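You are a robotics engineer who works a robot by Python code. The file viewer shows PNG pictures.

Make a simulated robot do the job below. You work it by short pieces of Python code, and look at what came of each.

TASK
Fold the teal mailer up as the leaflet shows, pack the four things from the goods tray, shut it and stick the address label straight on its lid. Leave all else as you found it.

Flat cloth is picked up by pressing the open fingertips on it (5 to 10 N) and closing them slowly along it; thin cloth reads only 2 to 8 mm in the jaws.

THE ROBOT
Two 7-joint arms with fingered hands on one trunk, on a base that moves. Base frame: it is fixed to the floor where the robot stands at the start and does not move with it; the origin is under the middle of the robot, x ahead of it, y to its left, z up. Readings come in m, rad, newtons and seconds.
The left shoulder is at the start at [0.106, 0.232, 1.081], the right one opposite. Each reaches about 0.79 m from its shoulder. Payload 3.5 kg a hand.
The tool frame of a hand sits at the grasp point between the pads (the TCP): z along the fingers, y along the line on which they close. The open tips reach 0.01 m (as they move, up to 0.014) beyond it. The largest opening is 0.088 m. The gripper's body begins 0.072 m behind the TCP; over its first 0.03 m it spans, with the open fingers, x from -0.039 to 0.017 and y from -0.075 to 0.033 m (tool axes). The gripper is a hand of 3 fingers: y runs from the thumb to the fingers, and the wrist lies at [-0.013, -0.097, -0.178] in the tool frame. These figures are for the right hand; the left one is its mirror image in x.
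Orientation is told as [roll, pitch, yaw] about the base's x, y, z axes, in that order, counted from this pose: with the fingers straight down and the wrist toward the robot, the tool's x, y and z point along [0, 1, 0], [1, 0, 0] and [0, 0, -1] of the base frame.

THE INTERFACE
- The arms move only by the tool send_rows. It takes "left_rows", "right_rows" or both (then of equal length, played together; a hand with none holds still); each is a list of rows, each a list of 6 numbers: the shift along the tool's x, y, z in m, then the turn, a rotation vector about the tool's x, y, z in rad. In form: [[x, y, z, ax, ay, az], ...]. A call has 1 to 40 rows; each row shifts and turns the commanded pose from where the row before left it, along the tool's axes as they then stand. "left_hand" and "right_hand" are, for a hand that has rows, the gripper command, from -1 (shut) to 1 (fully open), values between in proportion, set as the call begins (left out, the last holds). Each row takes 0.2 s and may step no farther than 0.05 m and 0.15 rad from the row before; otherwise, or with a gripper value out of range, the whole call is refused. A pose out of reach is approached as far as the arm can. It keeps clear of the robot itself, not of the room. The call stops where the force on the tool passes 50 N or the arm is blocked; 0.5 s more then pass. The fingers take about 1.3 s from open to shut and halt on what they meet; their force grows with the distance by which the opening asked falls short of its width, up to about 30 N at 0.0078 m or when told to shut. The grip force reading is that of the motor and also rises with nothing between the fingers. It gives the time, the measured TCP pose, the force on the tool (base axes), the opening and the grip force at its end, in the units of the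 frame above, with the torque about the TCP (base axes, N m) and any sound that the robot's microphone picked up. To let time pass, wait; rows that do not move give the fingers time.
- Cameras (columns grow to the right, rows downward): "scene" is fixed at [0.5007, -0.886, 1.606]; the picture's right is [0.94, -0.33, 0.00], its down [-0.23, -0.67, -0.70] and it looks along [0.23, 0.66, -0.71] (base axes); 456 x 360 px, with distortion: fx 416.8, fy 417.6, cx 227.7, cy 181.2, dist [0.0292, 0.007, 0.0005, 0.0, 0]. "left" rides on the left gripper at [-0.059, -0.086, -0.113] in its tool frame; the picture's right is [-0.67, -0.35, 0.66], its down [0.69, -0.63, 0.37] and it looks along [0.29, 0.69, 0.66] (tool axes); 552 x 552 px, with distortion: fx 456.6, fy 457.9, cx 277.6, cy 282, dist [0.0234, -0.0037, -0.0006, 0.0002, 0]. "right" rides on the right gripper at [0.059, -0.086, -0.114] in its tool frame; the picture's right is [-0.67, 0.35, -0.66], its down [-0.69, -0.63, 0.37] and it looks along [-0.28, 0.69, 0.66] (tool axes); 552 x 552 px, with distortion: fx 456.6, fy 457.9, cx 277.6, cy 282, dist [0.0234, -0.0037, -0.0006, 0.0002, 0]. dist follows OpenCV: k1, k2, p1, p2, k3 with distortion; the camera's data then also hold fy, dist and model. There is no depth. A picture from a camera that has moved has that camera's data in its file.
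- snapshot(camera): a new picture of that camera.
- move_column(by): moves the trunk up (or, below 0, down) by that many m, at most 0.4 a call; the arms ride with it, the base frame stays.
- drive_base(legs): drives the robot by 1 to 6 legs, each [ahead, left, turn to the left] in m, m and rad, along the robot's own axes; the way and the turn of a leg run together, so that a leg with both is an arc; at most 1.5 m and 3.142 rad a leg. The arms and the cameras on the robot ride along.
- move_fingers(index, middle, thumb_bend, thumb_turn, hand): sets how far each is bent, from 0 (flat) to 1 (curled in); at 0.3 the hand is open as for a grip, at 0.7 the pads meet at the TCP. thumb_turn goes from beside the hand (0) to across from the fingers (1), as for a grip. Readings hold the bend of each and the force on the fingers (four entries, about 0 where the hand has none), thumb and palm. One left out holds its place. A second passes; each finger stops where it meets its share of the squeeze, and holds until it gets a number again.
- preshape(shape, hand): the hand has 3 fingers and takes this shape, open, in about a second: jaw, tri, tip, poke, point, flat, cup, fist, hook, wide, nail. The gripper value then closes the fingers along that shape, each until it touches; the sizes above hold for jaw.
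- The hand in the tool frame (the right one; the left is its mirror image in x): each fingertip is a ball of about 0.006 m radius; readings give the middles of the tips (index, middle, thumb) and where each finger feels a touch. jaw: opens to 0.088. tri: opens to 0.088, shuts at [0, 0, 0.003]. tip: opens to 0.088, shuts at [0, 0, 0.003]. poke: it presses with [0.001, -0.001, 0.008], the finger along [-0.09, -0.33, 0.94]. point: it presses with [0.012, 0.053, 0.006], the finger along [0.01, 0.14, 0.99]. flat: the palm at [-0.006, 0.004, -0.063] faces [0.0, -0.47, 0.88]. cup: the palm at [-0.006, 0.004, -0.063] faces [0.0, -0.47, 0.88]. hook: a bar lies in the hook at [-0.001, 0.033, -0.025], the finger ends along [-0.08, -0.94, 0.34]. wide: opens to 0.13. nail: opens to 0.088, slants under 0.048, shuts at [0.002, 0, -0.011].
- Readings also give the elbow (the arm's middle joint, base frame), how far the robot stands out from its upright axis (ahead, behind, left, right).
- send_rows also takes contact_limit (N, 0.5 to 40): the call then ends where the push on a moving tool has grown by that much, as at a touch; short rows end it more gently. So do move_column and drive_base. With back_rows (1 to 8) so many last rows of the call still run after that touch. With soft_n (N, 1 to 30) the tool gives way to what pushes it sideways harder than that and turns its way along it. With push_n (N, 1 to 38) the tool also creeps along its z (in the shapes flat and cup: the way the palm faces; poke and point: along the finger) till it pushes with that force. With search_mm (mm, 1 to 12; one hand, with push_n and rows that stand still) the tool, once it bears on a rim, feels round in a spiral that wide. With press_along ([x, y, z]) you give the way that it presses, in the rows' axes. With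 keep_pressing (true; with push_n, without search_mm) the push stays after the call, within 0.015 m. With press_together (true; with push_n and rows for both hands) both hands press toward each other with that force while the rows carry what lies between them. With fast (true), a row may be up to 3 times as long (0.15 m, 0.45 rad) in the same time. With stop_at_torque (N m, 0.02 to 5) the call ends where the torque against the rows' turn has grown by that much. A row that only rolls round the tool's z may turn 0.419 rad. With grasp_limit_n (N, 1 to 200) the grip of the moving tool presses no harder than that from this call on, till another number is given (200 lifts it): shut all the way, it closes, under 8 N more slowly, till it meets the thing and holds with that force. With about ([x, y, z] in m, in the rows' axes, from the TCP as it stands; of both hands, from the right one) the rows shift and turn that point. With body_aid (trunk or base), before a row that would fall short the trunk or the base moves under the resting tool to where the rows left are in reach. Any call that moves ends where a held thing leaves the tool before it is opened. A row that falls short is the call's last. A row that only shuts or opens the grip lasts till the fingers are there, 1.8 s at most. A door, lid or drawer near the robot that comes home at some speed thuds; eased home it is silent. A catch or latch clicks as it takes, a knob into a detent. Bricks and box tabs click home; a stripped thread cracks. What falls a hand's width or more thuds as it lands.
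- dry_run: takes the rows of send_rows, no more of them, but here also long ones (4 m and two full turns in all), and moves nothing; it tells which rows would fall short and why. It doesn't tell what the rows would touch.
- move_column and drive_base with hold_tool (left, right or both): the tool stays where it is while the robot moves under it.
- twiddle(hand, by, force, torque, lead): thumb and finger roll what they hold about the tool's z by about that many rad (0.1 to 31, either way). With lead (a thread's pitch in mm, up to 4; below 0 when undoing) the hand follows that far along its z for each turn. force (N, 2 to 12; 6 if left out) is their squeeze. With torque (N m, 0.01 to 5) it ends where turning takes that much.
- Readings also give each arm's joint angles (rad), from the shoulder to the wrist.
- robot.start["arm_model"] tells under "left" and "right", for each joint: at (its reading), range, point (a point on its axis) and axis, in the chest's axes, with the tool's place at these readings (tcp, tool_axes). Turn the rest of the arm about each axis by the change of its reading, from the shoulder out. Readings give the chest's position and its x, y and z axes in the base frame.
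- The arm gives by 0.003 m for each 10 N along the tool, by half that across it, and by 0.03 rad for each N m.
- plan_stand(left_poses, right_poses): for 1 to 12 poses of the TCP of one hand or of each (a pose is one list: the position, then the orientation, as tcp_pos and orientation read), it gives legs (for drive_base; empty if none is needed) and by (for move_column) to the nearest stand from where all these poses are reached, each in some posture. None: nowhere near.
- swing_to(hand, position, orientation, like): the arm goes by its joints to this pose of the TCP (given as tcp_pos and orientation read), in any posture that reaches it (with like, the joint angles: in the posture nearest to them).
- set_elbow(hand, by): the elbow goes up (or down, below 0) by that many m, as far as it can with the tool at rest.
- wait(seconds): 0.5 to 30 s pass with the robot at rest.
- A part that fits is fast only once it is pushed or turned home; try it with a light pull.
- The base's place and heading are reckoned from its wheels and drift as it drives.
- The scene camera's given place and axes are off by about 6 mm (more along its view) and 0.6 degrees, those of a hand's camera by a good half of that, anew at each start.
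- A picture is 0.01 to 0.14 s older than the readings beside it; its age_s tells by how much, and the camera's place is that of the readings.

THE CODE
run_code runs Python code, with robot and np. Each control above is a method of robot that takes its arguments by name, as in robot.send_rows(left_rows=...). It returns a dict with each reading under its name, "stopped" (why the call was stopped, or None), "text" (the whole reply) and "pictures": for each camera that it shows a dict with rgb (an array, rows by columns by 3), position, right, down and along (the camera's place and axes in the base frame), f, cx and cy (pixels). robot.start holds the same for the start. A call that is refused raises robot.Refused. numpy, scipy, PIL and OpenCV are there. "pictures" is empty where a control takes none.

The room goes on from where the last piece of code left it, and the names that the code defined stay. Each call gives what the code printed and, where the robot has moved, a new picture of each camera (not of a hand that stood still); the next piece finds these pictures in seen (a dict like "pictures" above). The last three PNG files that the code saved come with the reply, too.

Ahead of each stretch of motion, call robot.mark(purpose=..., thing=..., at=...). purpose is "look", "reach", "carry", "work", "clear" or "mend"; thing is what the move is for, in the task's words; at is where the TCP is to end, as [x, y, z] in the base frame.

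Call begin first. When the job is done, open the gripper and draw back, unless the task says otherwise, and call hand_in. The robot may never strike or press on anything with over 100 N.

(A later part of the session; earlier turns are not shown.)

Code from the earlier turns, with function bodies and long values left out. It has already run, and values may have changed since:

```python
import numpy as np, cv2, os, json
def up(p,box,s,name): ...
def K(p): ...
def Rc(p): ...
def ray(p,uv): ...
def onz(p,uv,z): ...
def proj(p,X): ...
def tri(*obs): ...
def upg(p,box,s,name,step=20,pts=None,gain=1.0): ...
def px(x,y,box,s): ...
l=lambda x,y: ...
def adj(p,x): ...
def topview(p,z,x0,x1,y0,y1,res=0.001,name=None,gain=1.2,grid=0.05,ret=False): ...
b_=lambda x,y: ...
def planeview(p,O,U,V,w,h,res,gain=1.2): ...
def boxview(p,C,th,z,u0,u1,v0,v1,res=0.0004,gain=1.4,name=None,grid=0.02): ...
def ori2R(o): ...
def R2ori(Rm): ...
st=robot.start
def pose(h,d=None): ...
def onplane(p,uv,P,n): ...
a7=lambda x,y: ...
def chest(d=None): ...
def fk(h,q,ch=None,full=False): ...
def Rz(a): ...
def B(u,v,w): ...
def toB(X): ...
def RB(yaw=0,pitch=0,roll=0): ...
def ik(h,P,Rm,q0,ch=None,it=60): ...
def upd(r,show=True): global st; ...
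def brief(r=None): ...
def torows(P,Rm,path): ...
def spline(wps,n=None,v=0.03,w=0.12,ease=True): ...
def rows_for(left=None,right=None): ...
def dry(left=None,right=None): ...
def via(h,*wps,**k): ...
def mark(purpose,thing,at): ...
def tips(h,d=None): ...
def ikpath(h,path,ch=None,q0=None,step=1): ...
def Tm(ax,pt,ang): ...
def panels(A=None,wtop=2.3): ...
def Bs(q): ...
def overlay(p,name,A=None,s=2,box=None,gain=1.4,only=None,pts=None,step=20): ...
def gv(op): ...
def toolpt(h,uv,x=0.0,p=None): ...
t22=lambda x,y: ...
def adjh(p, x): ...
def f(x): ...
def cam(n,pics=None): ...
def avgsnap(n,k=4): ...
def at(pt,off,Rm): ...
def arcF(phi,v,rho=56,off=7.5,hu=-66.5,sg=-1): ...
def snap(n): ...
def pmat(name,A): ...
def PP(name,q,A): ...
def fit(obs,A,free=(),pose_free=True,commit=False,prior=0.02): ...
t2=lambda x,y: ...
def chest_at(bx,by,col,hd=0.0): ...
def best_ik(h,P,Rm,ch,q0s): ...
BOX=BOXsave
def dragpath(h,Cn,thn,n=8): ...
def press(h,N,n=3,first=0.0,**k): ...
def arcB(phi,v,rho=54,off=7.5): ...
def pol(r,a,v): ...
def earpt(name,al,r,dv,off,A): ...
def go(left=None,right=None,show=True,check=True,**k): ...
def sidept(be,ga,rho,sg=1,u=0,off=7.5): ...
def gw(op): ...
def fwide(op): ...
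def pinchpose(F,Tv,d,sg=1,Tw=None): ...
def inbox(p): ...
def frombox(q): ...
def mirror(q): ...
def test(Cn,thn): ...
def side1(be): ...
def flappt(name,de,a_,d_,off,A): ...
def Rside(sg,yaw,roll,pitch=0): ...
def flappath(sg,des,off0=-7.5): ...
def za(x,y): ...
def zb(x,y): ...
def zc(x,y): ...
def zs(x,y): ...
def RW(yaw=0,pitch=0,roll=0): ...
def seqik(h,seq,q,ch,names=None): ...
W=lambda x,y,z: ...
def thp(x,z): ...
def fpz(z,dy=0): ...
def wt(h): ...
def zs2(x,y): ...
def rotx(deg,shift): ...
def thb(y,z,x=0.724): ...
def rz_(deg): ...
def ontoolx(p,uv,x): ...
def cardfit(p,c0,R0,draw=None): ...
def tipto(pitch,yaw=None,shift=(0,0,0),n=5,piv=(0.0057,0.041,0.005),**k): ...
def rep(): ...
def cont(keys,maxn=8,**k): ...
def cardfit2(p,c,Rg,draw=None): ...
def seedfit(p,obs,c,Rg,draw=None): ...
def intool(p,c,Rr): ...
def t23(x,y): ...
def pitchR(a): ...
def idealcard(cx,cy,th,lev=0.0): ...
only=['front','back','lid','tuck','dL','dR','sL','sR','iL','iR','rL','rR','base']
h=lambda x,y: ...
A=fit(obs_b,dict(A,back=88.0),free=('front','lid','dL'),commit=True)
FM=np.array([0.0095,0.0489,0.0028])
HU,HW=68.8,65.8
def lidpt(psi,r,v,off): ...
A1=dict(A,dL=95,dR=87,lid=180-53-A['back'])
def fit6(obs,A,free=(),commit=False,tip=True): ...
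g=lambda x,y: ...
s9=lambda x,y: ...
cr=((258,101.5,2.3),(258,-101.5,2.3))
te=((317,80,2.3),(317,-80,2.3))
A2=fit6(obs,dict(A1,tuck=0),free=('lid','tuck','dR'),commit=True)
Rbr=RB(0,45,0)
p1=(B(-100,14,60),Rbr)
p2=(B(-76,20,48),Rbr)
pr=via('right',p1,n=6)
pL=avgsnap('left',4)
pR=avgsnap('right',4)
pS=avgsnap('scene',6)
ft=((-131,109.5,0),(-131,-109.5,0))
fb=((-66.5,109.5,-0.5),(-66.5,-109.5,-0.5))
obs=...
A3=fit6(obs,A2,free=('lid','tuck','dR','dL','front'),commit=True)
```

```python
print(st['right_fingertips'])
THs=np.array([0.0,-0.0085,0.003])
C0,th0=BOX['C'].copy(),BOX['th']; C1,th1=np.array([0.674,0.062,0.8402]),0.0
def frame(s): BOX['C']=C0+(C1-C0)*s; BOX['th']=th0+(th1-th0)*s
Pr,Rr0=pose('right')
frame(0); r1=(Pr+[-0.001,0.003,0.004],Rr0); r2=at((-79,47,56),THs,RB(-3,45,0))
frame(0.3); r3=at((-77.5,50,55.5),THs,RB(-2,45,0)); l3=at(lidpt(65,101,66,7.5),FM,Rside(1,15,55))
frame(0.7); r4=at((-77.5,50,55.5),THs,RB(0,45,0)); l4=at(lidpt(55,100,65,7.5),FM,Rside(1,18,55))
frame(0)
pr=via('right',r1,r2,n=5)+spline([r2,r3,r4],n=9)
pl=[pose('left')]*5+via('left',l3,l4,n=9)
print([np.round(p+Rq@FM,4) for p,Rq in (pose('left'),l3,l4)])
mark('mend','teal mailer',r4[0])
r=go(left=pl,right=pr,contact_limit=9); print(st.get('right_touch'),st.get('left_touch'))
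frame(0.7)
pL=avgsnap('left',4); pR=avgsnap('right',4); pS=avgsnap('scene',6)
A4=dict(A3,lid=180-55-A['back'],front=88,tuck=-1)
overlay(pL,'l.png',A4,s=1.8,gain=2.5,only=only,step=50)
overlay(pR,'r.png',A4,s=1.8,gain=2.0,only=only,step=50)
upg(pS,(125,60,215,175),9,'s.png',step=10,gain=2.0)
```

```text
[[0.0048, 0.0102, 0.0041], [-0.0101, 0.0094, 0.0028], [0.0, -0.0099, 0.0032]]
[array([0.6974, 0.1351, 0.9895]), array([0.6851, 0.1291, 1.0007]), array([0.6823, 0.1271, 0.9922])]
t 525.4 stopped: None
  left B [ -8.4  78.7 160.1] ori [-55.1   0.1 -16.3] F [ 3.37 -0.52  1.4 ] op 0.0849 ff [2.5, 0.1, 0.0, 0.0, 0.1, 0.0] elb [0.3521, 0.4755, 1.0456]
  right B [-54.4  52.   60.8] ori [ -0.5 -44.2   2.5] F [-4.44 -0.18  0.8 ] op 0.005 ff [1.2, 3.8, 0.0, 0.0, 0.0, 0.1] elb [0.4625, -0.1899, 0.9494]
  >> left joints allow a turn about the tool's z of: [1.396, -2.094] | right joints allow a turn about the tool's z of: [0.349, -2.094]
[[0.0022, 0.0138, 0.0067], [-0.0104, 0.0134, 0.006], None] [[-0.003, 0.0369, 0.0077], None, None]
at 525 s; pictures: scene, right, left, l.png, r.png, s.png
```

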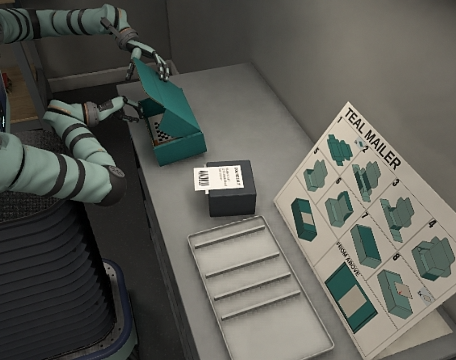

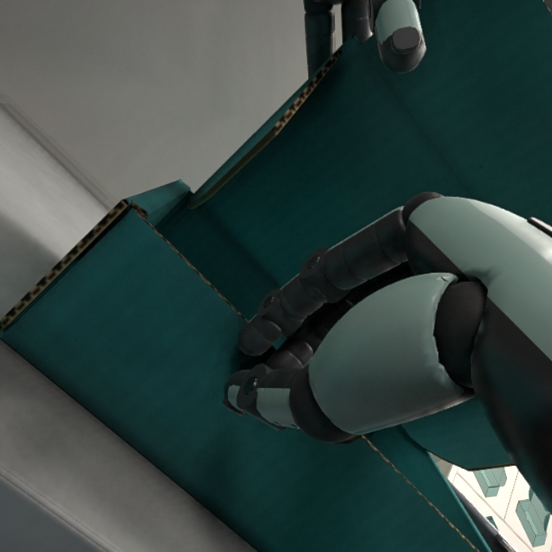

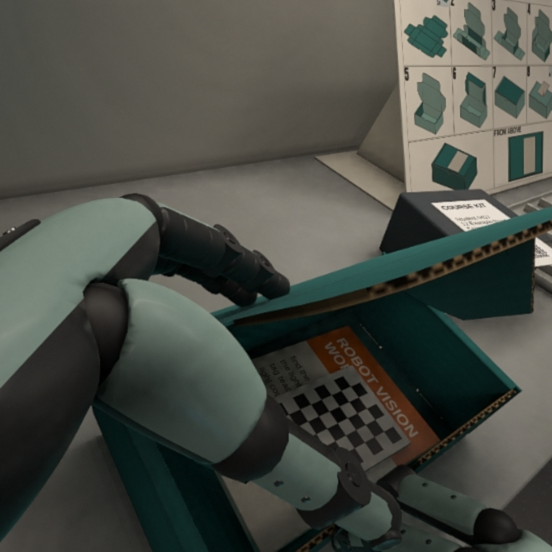

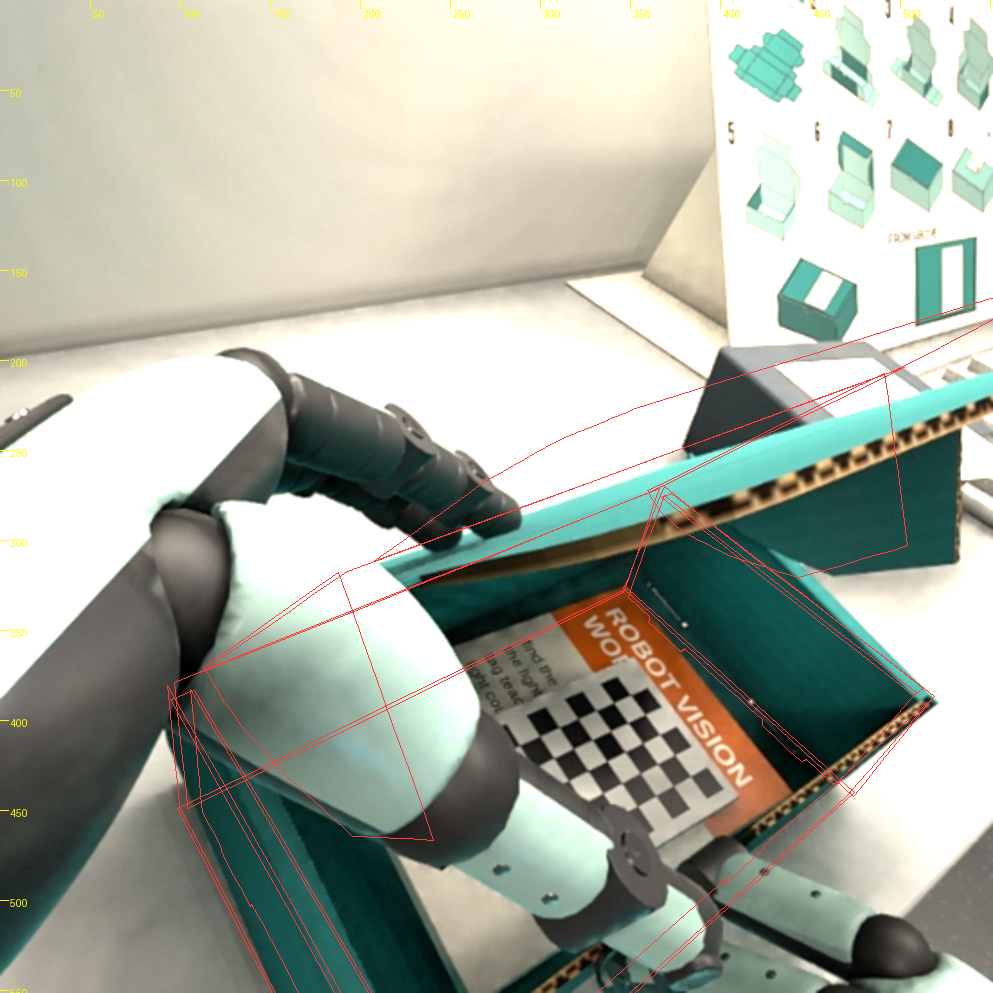

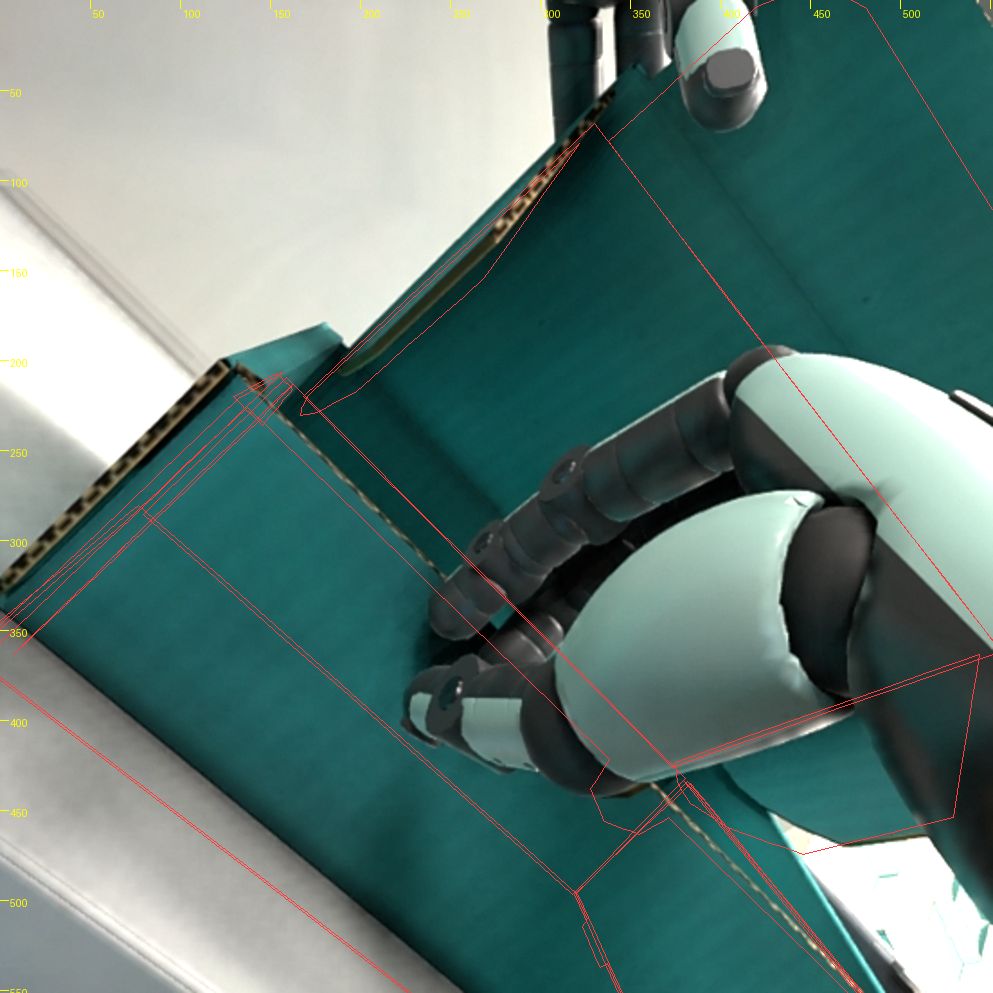

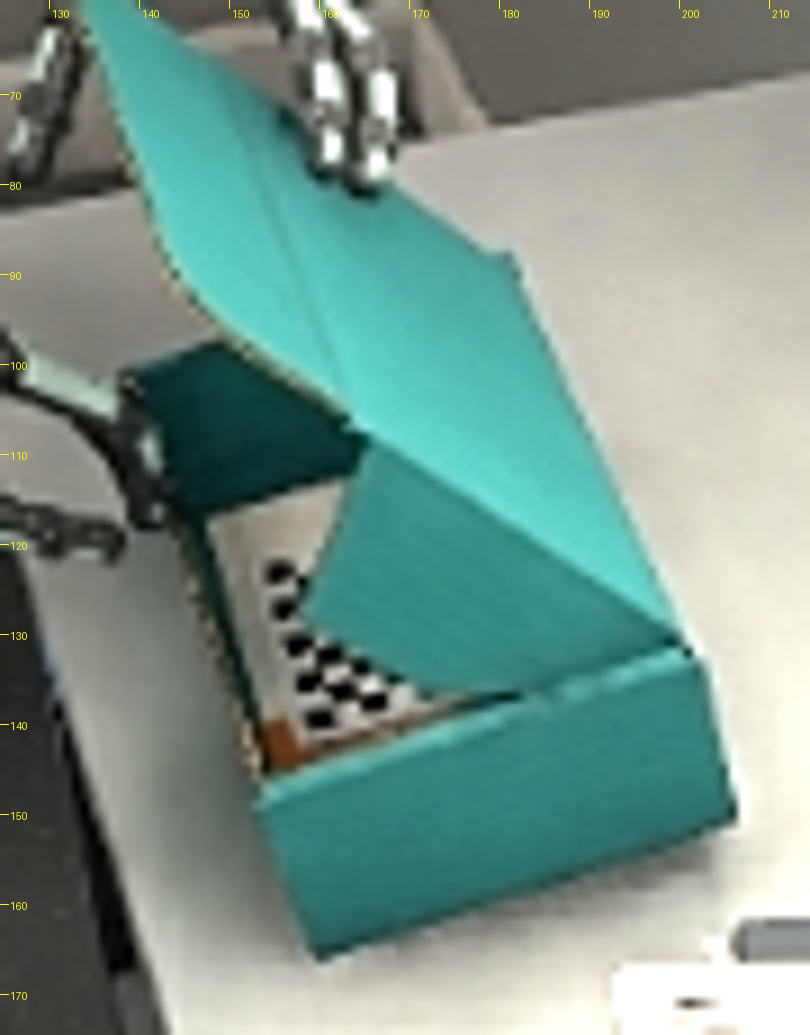

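```python
obs=[(pR,'front',(-131,109.5,0),g(232,364)),(pR,'front',(-66.5,109.5,-0.5),g(2,608)),(pR,'front',ft,g(400,525)),(pR,'front',ft,g(800,935)),(pR,'front',fb,g(250,812)),(pR,'front',fb,g(460,988)),
 (pR,'sL',(67.5,177,-0.7),g(325,323)),(pR,'lid',cr,g(700,168)),(pR,'lid',cr,g(835,335)),(pR,'lid',(258,101.5,2.3),g(640,66)),(pR,'dR',(187,-157,2.3),g(846,843)),(pR,'dL',(233,157,1.3),g(497,238)),
 (pL,'sR',(-67.5,-177,-0.7),g(936,701)),(pL,'dR',(187,-157,2.3),g(835,574)),(pL,'dR',(233,-157,2.3),g(956,562)),(pL,'tuck',te,g(750,513)),(pL,'tuck',te,g(980,420)),
 (pS,'sR',(-67.5,-113.5,-0.7),s9(320,962)),(pS,'sR',(67.5,-113.5,-0.7),s9(738,822)),(pS,'sR',(67.5,-177,-0.7),s9(703,660)),(pS,'dR',(233,-157,0),s9(299,618))]
A5=fit6(obs,A4,free=('lid','tuck','dR','dL','front'),commit=True); print(BOX,np.degrees(BOX['th']))
print(tips('left'),tips('right'))
pL=avgsnap('left',10); pS=avgsnap('scene',10); pR=avgsnap('right',10)
upg(pL,(360,260,552,400),5,'l.png',step=20,gain=4)
upg(pR,(380,400,552,552),5.5,'r.png',step=20,gain=3)
upg(pS,(155,115,210,160),17,'s.png',step=10,gain=1.8)
```

```text
shift [15.98  2.16 -3.77] tip 11.2 {'lid': np.float64(35.7), 'tuck': np.float64(4.7), 'dR': np.float64(85.4), 'dL': np.float64(97.6), 'front': np.float64(102.6)} res [ 3.2  6.7 -3.5 -1.9 -4.7 -0.5 -2.2 -3.   5.1 -2.3  2.8  1.3 -5.6  0.8  0.4  0.5 -1.5  1.5  0.8  5.7 -3.3 -4.2 -1.7 -3.   1.4 -2.1 -0.6 -2.1  0.1 -3.  -1.1
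 -2.2  0.1 -2.5]
{'C': array([0.6825, 0.0638, 0.8402]), 'th': np.float64(-0.037530561733824366)} -2.1503427901033256
[[ -14.989    56.418   161.4028]
 [  -3.4253   63.4908  150.8313]
 [-101.3443   84.0973  159.211 ]] [[-85.7773  46.4115  65.1012]
 [-85.6153  31.7731  63.7229]
 [-98.921   39.6169  51.6013]]
at 525 s; pictures: l.png, r.png, s.png
```

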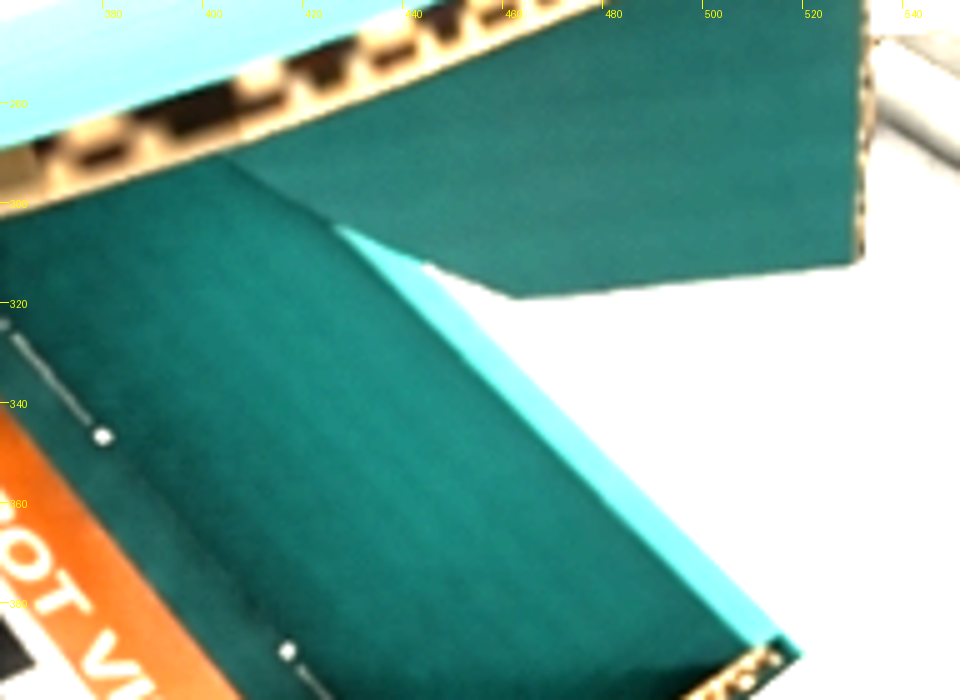

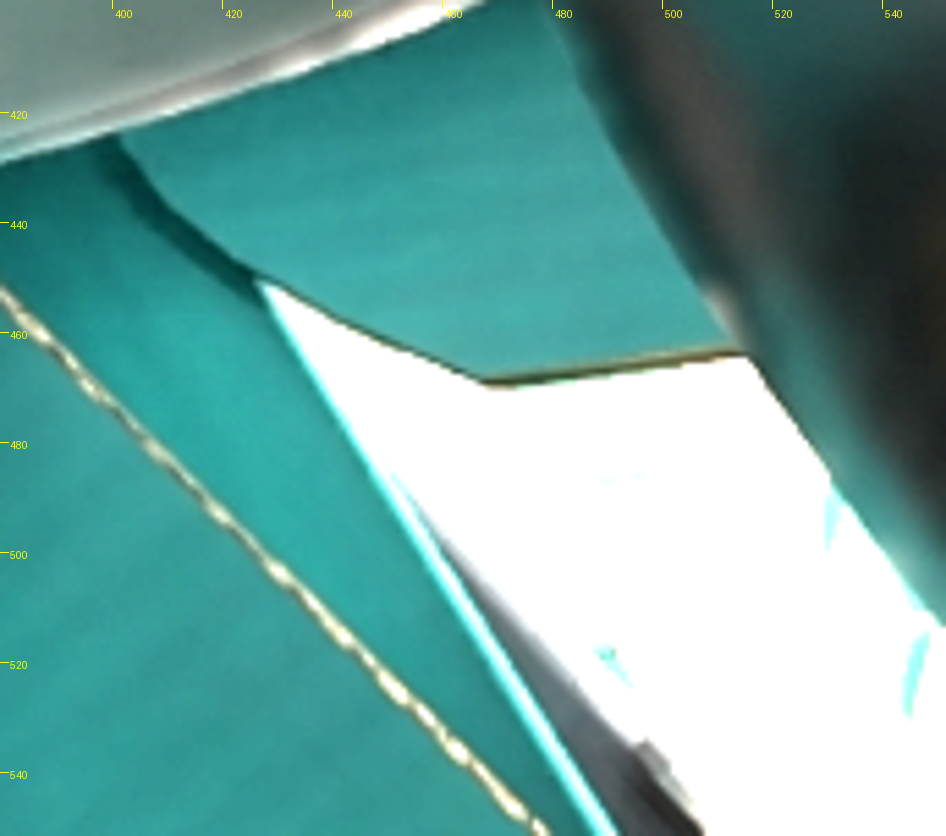

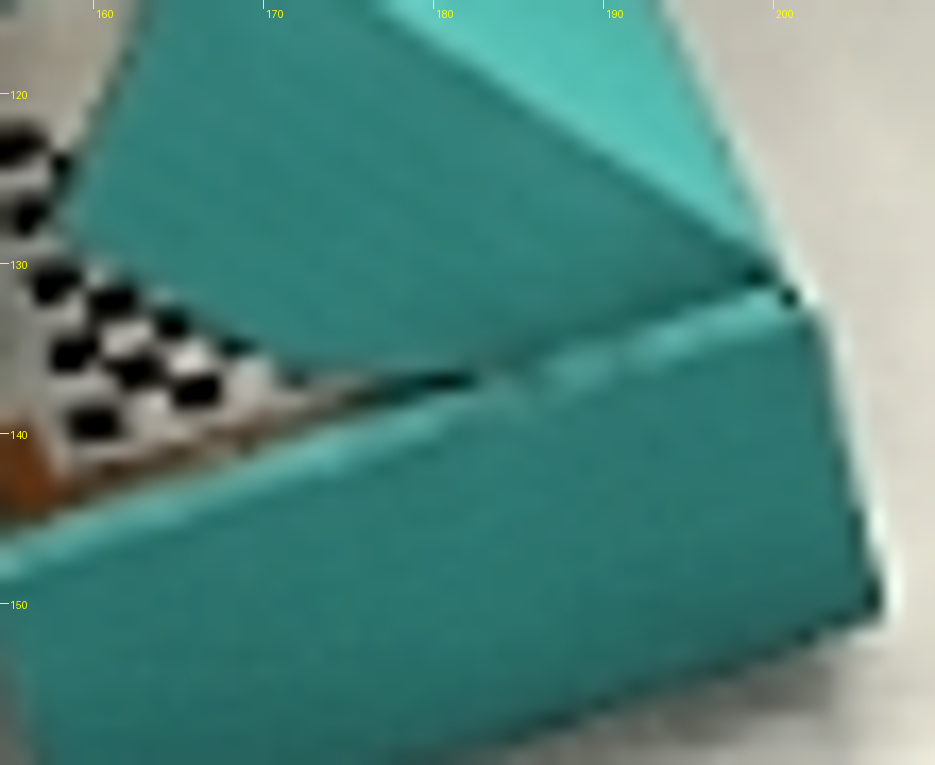

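```python
BOX['C']=np.array([0.679,0.0635,0.8402]); BOX['th']=np.radians(-1.5)
l1=at(lidpt(47,84,64,7.5),FM,Rside(1,24,52)); l2=at(lidpt(36,74,62,7.5),FM,Rside(1,33,48))
print(tips('left'),lidpt(47,84,64,7.5),lidpt(36,74,62,7.5))
pl=via('left',l1,l2,n=10)
mark('work','teal mailer',l2[0])
r=go(left=pl,contact_limit=10); print(st.get('right_touch'),st.get('left_touch'))
pL=avgsnap('left',4); pR=avgsnap('right',4); pS=avgsnap('scene',6)
A4=dict(A5,lid=180-36-A['back'],front=88,tuck=0)
overlay(pL,'l.png',A4,s=1.8,gain=2.0,only=only,step=50)
overlay(pR,'r.png',A4,s=1.8,gain=2.0,only=only,step=50)
upg(pS,(125,60,215,175),9,'s.png',step=10,gain=1.8)
```

```text
[[-10.8462  56.9329 161.4028]
 [  0.797   63.8741 150.8313]
 [-96.8817  85.5906 159.211 ]] (np.float64(16.997290516893905), 64, np.float64(132.34869863647904)) (np.float64(13.341131808447436), 62, np.float64(115.36373612745513))
t 528.0 stopped: None
  left B [-28.   86.7 126.5] ori [-48.1  -0.1 -34.5] F [ 0.52 -0.59  3.4 ] op 0.0855 ff [2.6, 0.1, 0.1, 0.0, 0.0, 0.1] elb [0.4025, 0.4486, 1.0297]
  right B [-89.8  42.3  59.3] ori [ -0.5 -44.2   2.5] F [ 1.11 -0.27  0.3 ] op 0.0055 ff [0.1, 0.1, 0.0, 0.0, 0.0, 0.0] elb [0.4668, -0.1921, 0.9504]
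  >> left joints allow a turn about the tool's z of: [1.047, -2.269]
None [[-0.0032, 0.0384, 0.0074], None, None]
at 528 s; pictures: scene, left, l.png, r.png, s.png
```

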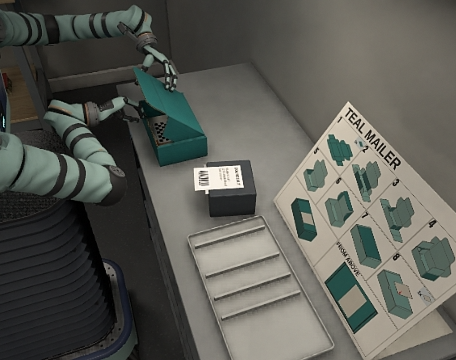

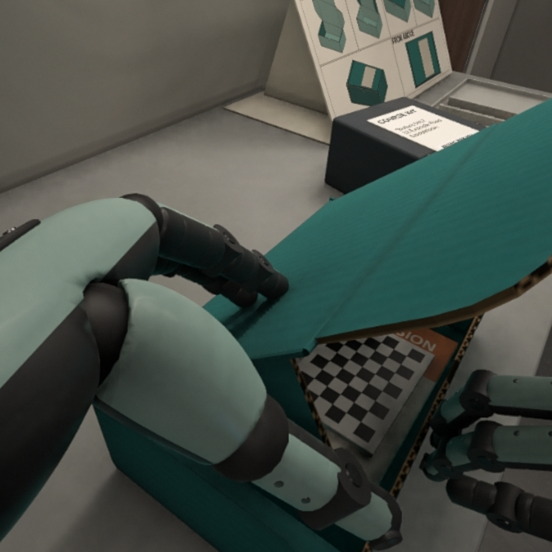

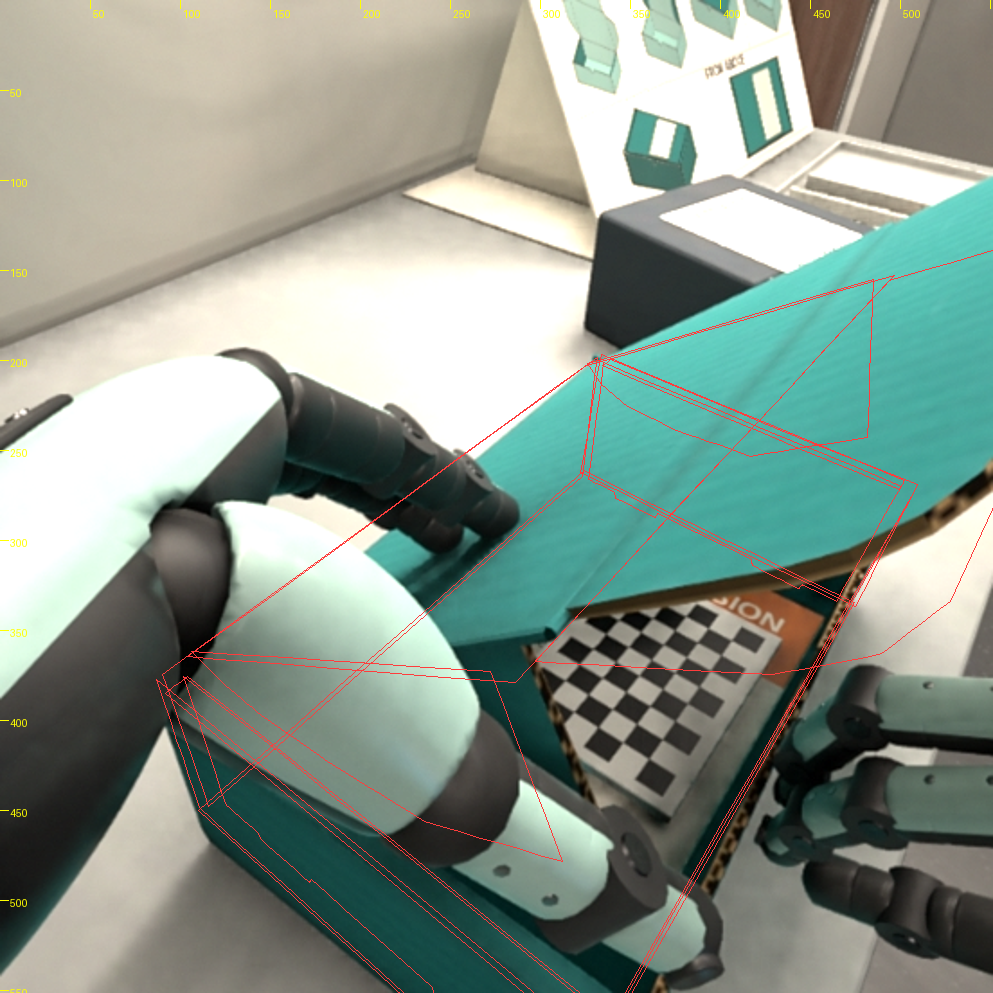

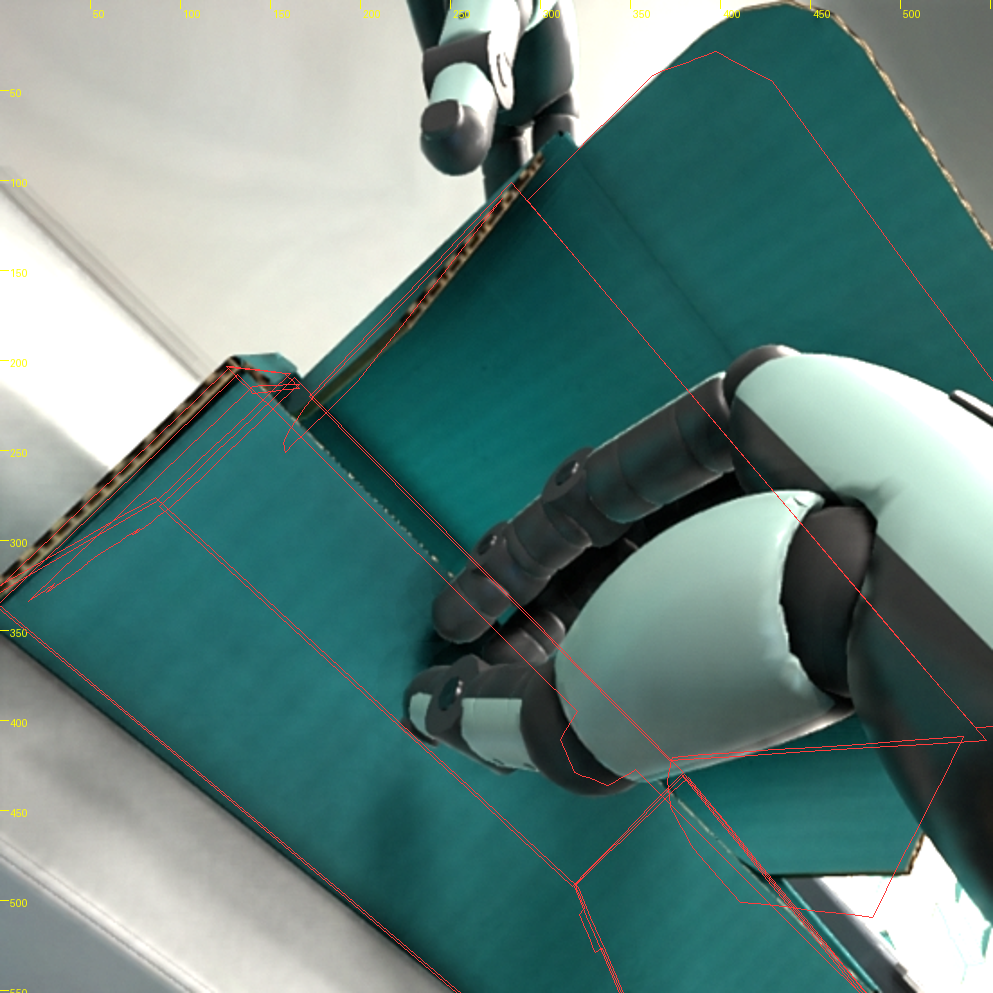

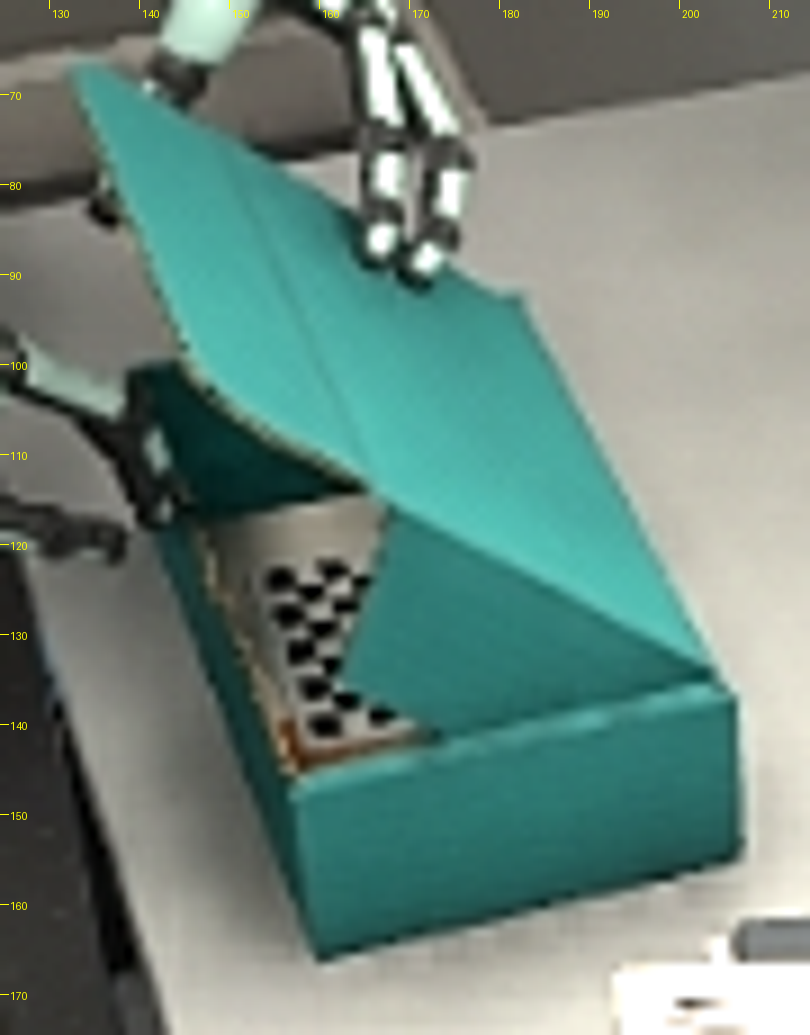

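```python
obs=[(pR,'front',(-131,109.5,0),g(238,362)),(pR,'front',ft,g(400,527)),(pR,'front',ft,g(700,822)),(pR,'front',fb,g(3,632)),(pR,'front',fb,g(450,988)),
 (pR,'lid',cr,g(620,203)),(pR,'lid',cr,g(725,335)),(pR,'lid',(258,101.5,2.3),g(562,134)),(pR,'dR',(233,-157,2.3),g(908,872)),(pR,'tuck',te,g(895,100)),(pR,'tuck',te,g(985,238)),
 (pL,'sL',(67.5,113.5,-0.7),g(208,838)),(pL,'lid',(258,101.5,0),g(548,634)),(pL,'lid',(131,-101.5,0),g(604,358)),
 (pS,'sR',(-67.5,-113.5,-0.7),s9(320,964)),(pS,'sR',(67.5,-113.5,-0.7),s9(745,858)),(pS,'sR',(67.5,-177,-0.7),s9(737,700))]
A6=fit6(obs,A4,free=('lid','tuck','dR','front'),commit=True); print(BOX,np.degrees(BOX['th'])); print(tips('left'),tips('right'))
l1=at(lidpt(24,77,60,7.5),FM,Rside(1,42,43)); l2=at(lidpt(3,78,56,7.5),FM,Rside(1,52,38))
pl=[pose('left')]*2+via('left',l1,l2,n=11)
pr=via('right',(B(-135,30,62),RB(2,42,0)),(B(-165,15,85),RB(0,34,0)),(B(-160,8,112),RB(-8,26,0)),n=13)
for (p,Rq),(p2,Rq2) in list(zip(pl,pr))[::2]: print(np.round(toB(p+Rq@FM)),np.round(toB(p+Rq@[0,-0.05,0])),np.round(toB(p2)),np.round(toB(p2+Rq2@[0,0.04,-0.055])))
print(robot.dry_run(**rows_for(pl,pr))['text'][:300])
```

```text
shift [-6.5   1.59  1.3 ] tip 2.7 {'lid': np.float64(48.9), 'tuck': np.float64(7.4), 'dR': np.float64(93.9), 'front': np.float64(99.2)} res [-1.3  7.4 -4.1 -4.4 -6.3 -7.7 -1.1 -0.8 -1.6 -2.1  0.3 -0.3 -0.5  0.5 -4.9 -5.5 -0.9  0.2 -3.8 -0.6 -2.6 -1.6 -2.  -2.1 -2.8 -2.2]
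{'C': array([0.6725, 0.0651, 0.8402]), 'th': np.float64(-0.0034235825533075956)} -0.19615683111914742
[[ 11.1604  57.4102 127.8301]
 [ 23.2479  60.5238 116.7916]
 [-61.7824 113.7202 125.3067]] [[-74.1767  48.4978  63.5371]
 [-73.7599  33.1     63.2858]
 [-87.2027  42.4702  50.1013]]
[ 23.  62. 118.] [-61. 114. 126.] [-91.  41.  59.] [-101.   41.  127.]
[ 19.  61. 116.] [-64. 115. 125.] [-111.   37.   60.] [-119.   37.  128.]
[ 10.  61. 111.] [-71. 119. 120.] [-133.   31.   62.] [-140.   31.  129.]
[  2.  60. 104.] [-75. 122. 113.] [-158.   20.   74.] [-159.   20.  142.]
[-3. 59. 95.] [-76. 126. 103.] [-165.   13.   91.] [-161.   13.  159.]
[-7. 57. 86.] [-75. 129.  94.] [-164.    9.  103.] [-155.    8.  170.]
[-9. 56. 77.] [-74. 130.  85.] [-160.    8.  112.] [-148.    6.  179.]
right hand would fall short: row 7, 8, 9, 10, 11, 12 (row 7: the arm would meet the robot's body; short by 0.015 m and 0.035 rad; the last pose is in reach with the trunk moved by 0.1 m; with body_aid the robot looks for a place from which the rows are in reach)
left fingertips at the last pose, as
at 528 s; pictures: scene
```

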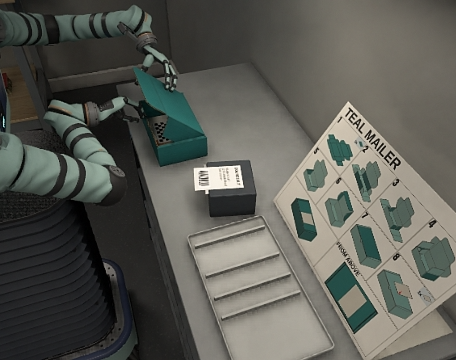

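```python
BOX['C']=np.array([0.678,0.0645,0.8402]); BOX['th']=np.radians(-0.8)
TO=np.array([0,-0.0503,0.001]); IL=np.array([-0.0051,0.0487,0.0014])
def tuckpt(psi,tau,s,off,v=0):
    a=np.radians(psi); b=np.radians(psi-tau)
    Cu,Cw=HU-127*np.cos(a),HW+127*np.sin(a)
    return (Cu-s*np.cos(b)+off*np.sin(b),v,Cw+s*np.sin(b)+off*np.cos(b))
l1=at(lidpt(24,77,60,7.5),FM,Rside(1,42,43)); l2=at(lidpt(3,78,56,7.5),FM,Rside(1,52,38))
pl=[pose('left')]*2+via('left',l1,l2,n=11)
pr=via('right',(B(-128,25,62),RB(8,40,0)),(B(-150,0,82),RB(16,30,0)),(B(-146,-12,112),RB(14,20,0)),n=13)
print(robot.dry_run(**rows_for(pl,pr))['text'][:200])
lc=at(lidpt(0,6,15,7.3),IL,Rside(1,80,25,-8)); print(np.round(toB(lc[0]+lc[1]@FM)),np.round(toB(lc[0]+lc[1]@TO)),np.round(toB(lc[0]+lc[1]@[0.013,-0.097,-0.178])))
for yaw in (-10,0,10):
    Rt_=RB(yaw,22,0)
    seq=[at(tuckpt(*k,7.8,5),TO,Rt_) for k in ((2,0,50),(5,35,49),(9,58,47),(18,70,46),(24,85,44),(27,99,43),(20,99,43))]
    print(yaw,robot.dry_run(**rows_for([l2]+[lc]*7,[pr[-1]]+seq))['text'][:260])
print([np.round(tuckpt(*k,7.8,5),1).tolist() for k in ((2,0,50),(5,35,49),(9,58,47),(18,70,46),(24,85,44),(27,99,43),(20,99,43))])
```

```text
every row is in reach
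left fingertips at the last pose, as now bent (base frame): [[0.654, 0.118, 0.924], [0.668, 0.117, 0.915], [0.603, 0.194, 0.923]]
right fingertips at the last pose, as now bent (
[75. 18. 66.] [ 50. 113.  85.] [132. 152. 247.]
-10 every row is in reach
left fingertips at the last pose, as now bent (base frame): [[0.737, 0.084, 0.91], [0.751, 0.079, 0.903], [0.728, 0.174, 0.924]]
right fingertips at the last pose, as now bent (base frame): [[0.668, 0.064, 0.929], [0.665, 0.05, 0.929], [0
0 every row is in reach
left fingertips at the last pose, as now bent (base frame): [[0.737, 0.084, 0.91], [0.751, 0.079, 0.903], [0.728, 0.174, 0.924]]
right fingertips at the last pose, as now bent (base frame): [[0.668, 0.074, 0.929], [0.668, 0.059, 0.929], [
10 every row is in reach
left fingertips at the last pose, as now bent (base frame): [[0.737, 0.084, 0.91], [0.751, 0.079, 0.903], [0.728, 0.174, 0.924]]
right fingertips at the last pose, as now bent (base frame): [[0.666, 0.084, 0.929], [0.669, 0.069, 0.929], [
[[-107.8, 5.0, 79.8], [-104.1, 5.0, 59.1], [-93.4, 5.0, 55.3], [-86.5, 5.0, 73.6], [-75.4, 5.0, 82.8], [-65.1, 5.0, 85.0], [-66.4, 5.0, 68.5]]
at 528 s; pictures: scene
```

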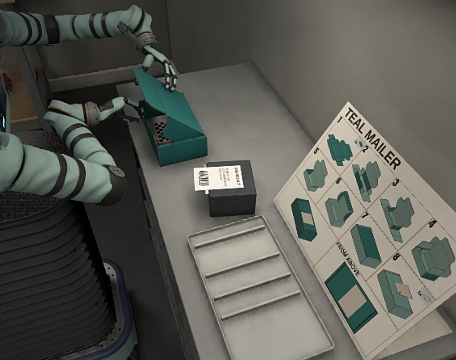

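```python
mark('work','teal mailer',pl[-1][0])
r=go(left=pl,right=pr,contact_limit=10); print(st.get('right_touch'),st.get('left_touch'),tips('left'))
pL=avgsnap('left',4); pR=avgsnap('right',4); pS=avgsnap('scene',6)
A4=dict(A6,lid=180-3-A['back'],front=88,tuck=0,dR=90)
overlay(pL,'l.png',A4,s=1.8,gain=1.6,only=['front','back','lid','tuck','sL','sR'],step=50)
overlay(pR,'r.png',A4,s=1.8,gain=1.6,only=['front','back','lid','tuck','sL','sR'],step=50)
overlay(pS,'s.png',A4,s=9,box=(125,60,215,175),gain=1.6,only=['front','back','lid','tuck','sL','sR'],step=10)
```

```text
t 533.1 stopped: None
  left B [-43.9  88.1  85. ] ori [-37.9  -0.2 -52.7] F [1.19 0.42 2.6 ] op 0.0881 ff [0.0, 2.7, 0.0, 0.0, 0.1, 0.0] elb [0.4155, 0.4341, 1.026]
  right B [-145.2  -12.1  111.8] ori [ -0.2 -19.9  13.2] F [ 0.1  0.1 -0.6] op 0.0051 ff [0.0, 0.1, 0.0, 0.0, 0.0, 0.1] elb [0.43, -0.2161, 0.9108]
  >> left joints allow a turn about the tool's z of: [0.698, -2.618] | right joints allow a turn about the tool's z of: [0.175, -6.109]
None [None, [0.0118, 0.0498, 0.0101], None] [[-17.9606  46.7023  86.3559]
 [-10.3814  53.6378  77.3729]
 [-75.6885 127.6184  83.6375]]
at 533 s; pictures: scene, right, left, l.png, r.png, s.png
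```

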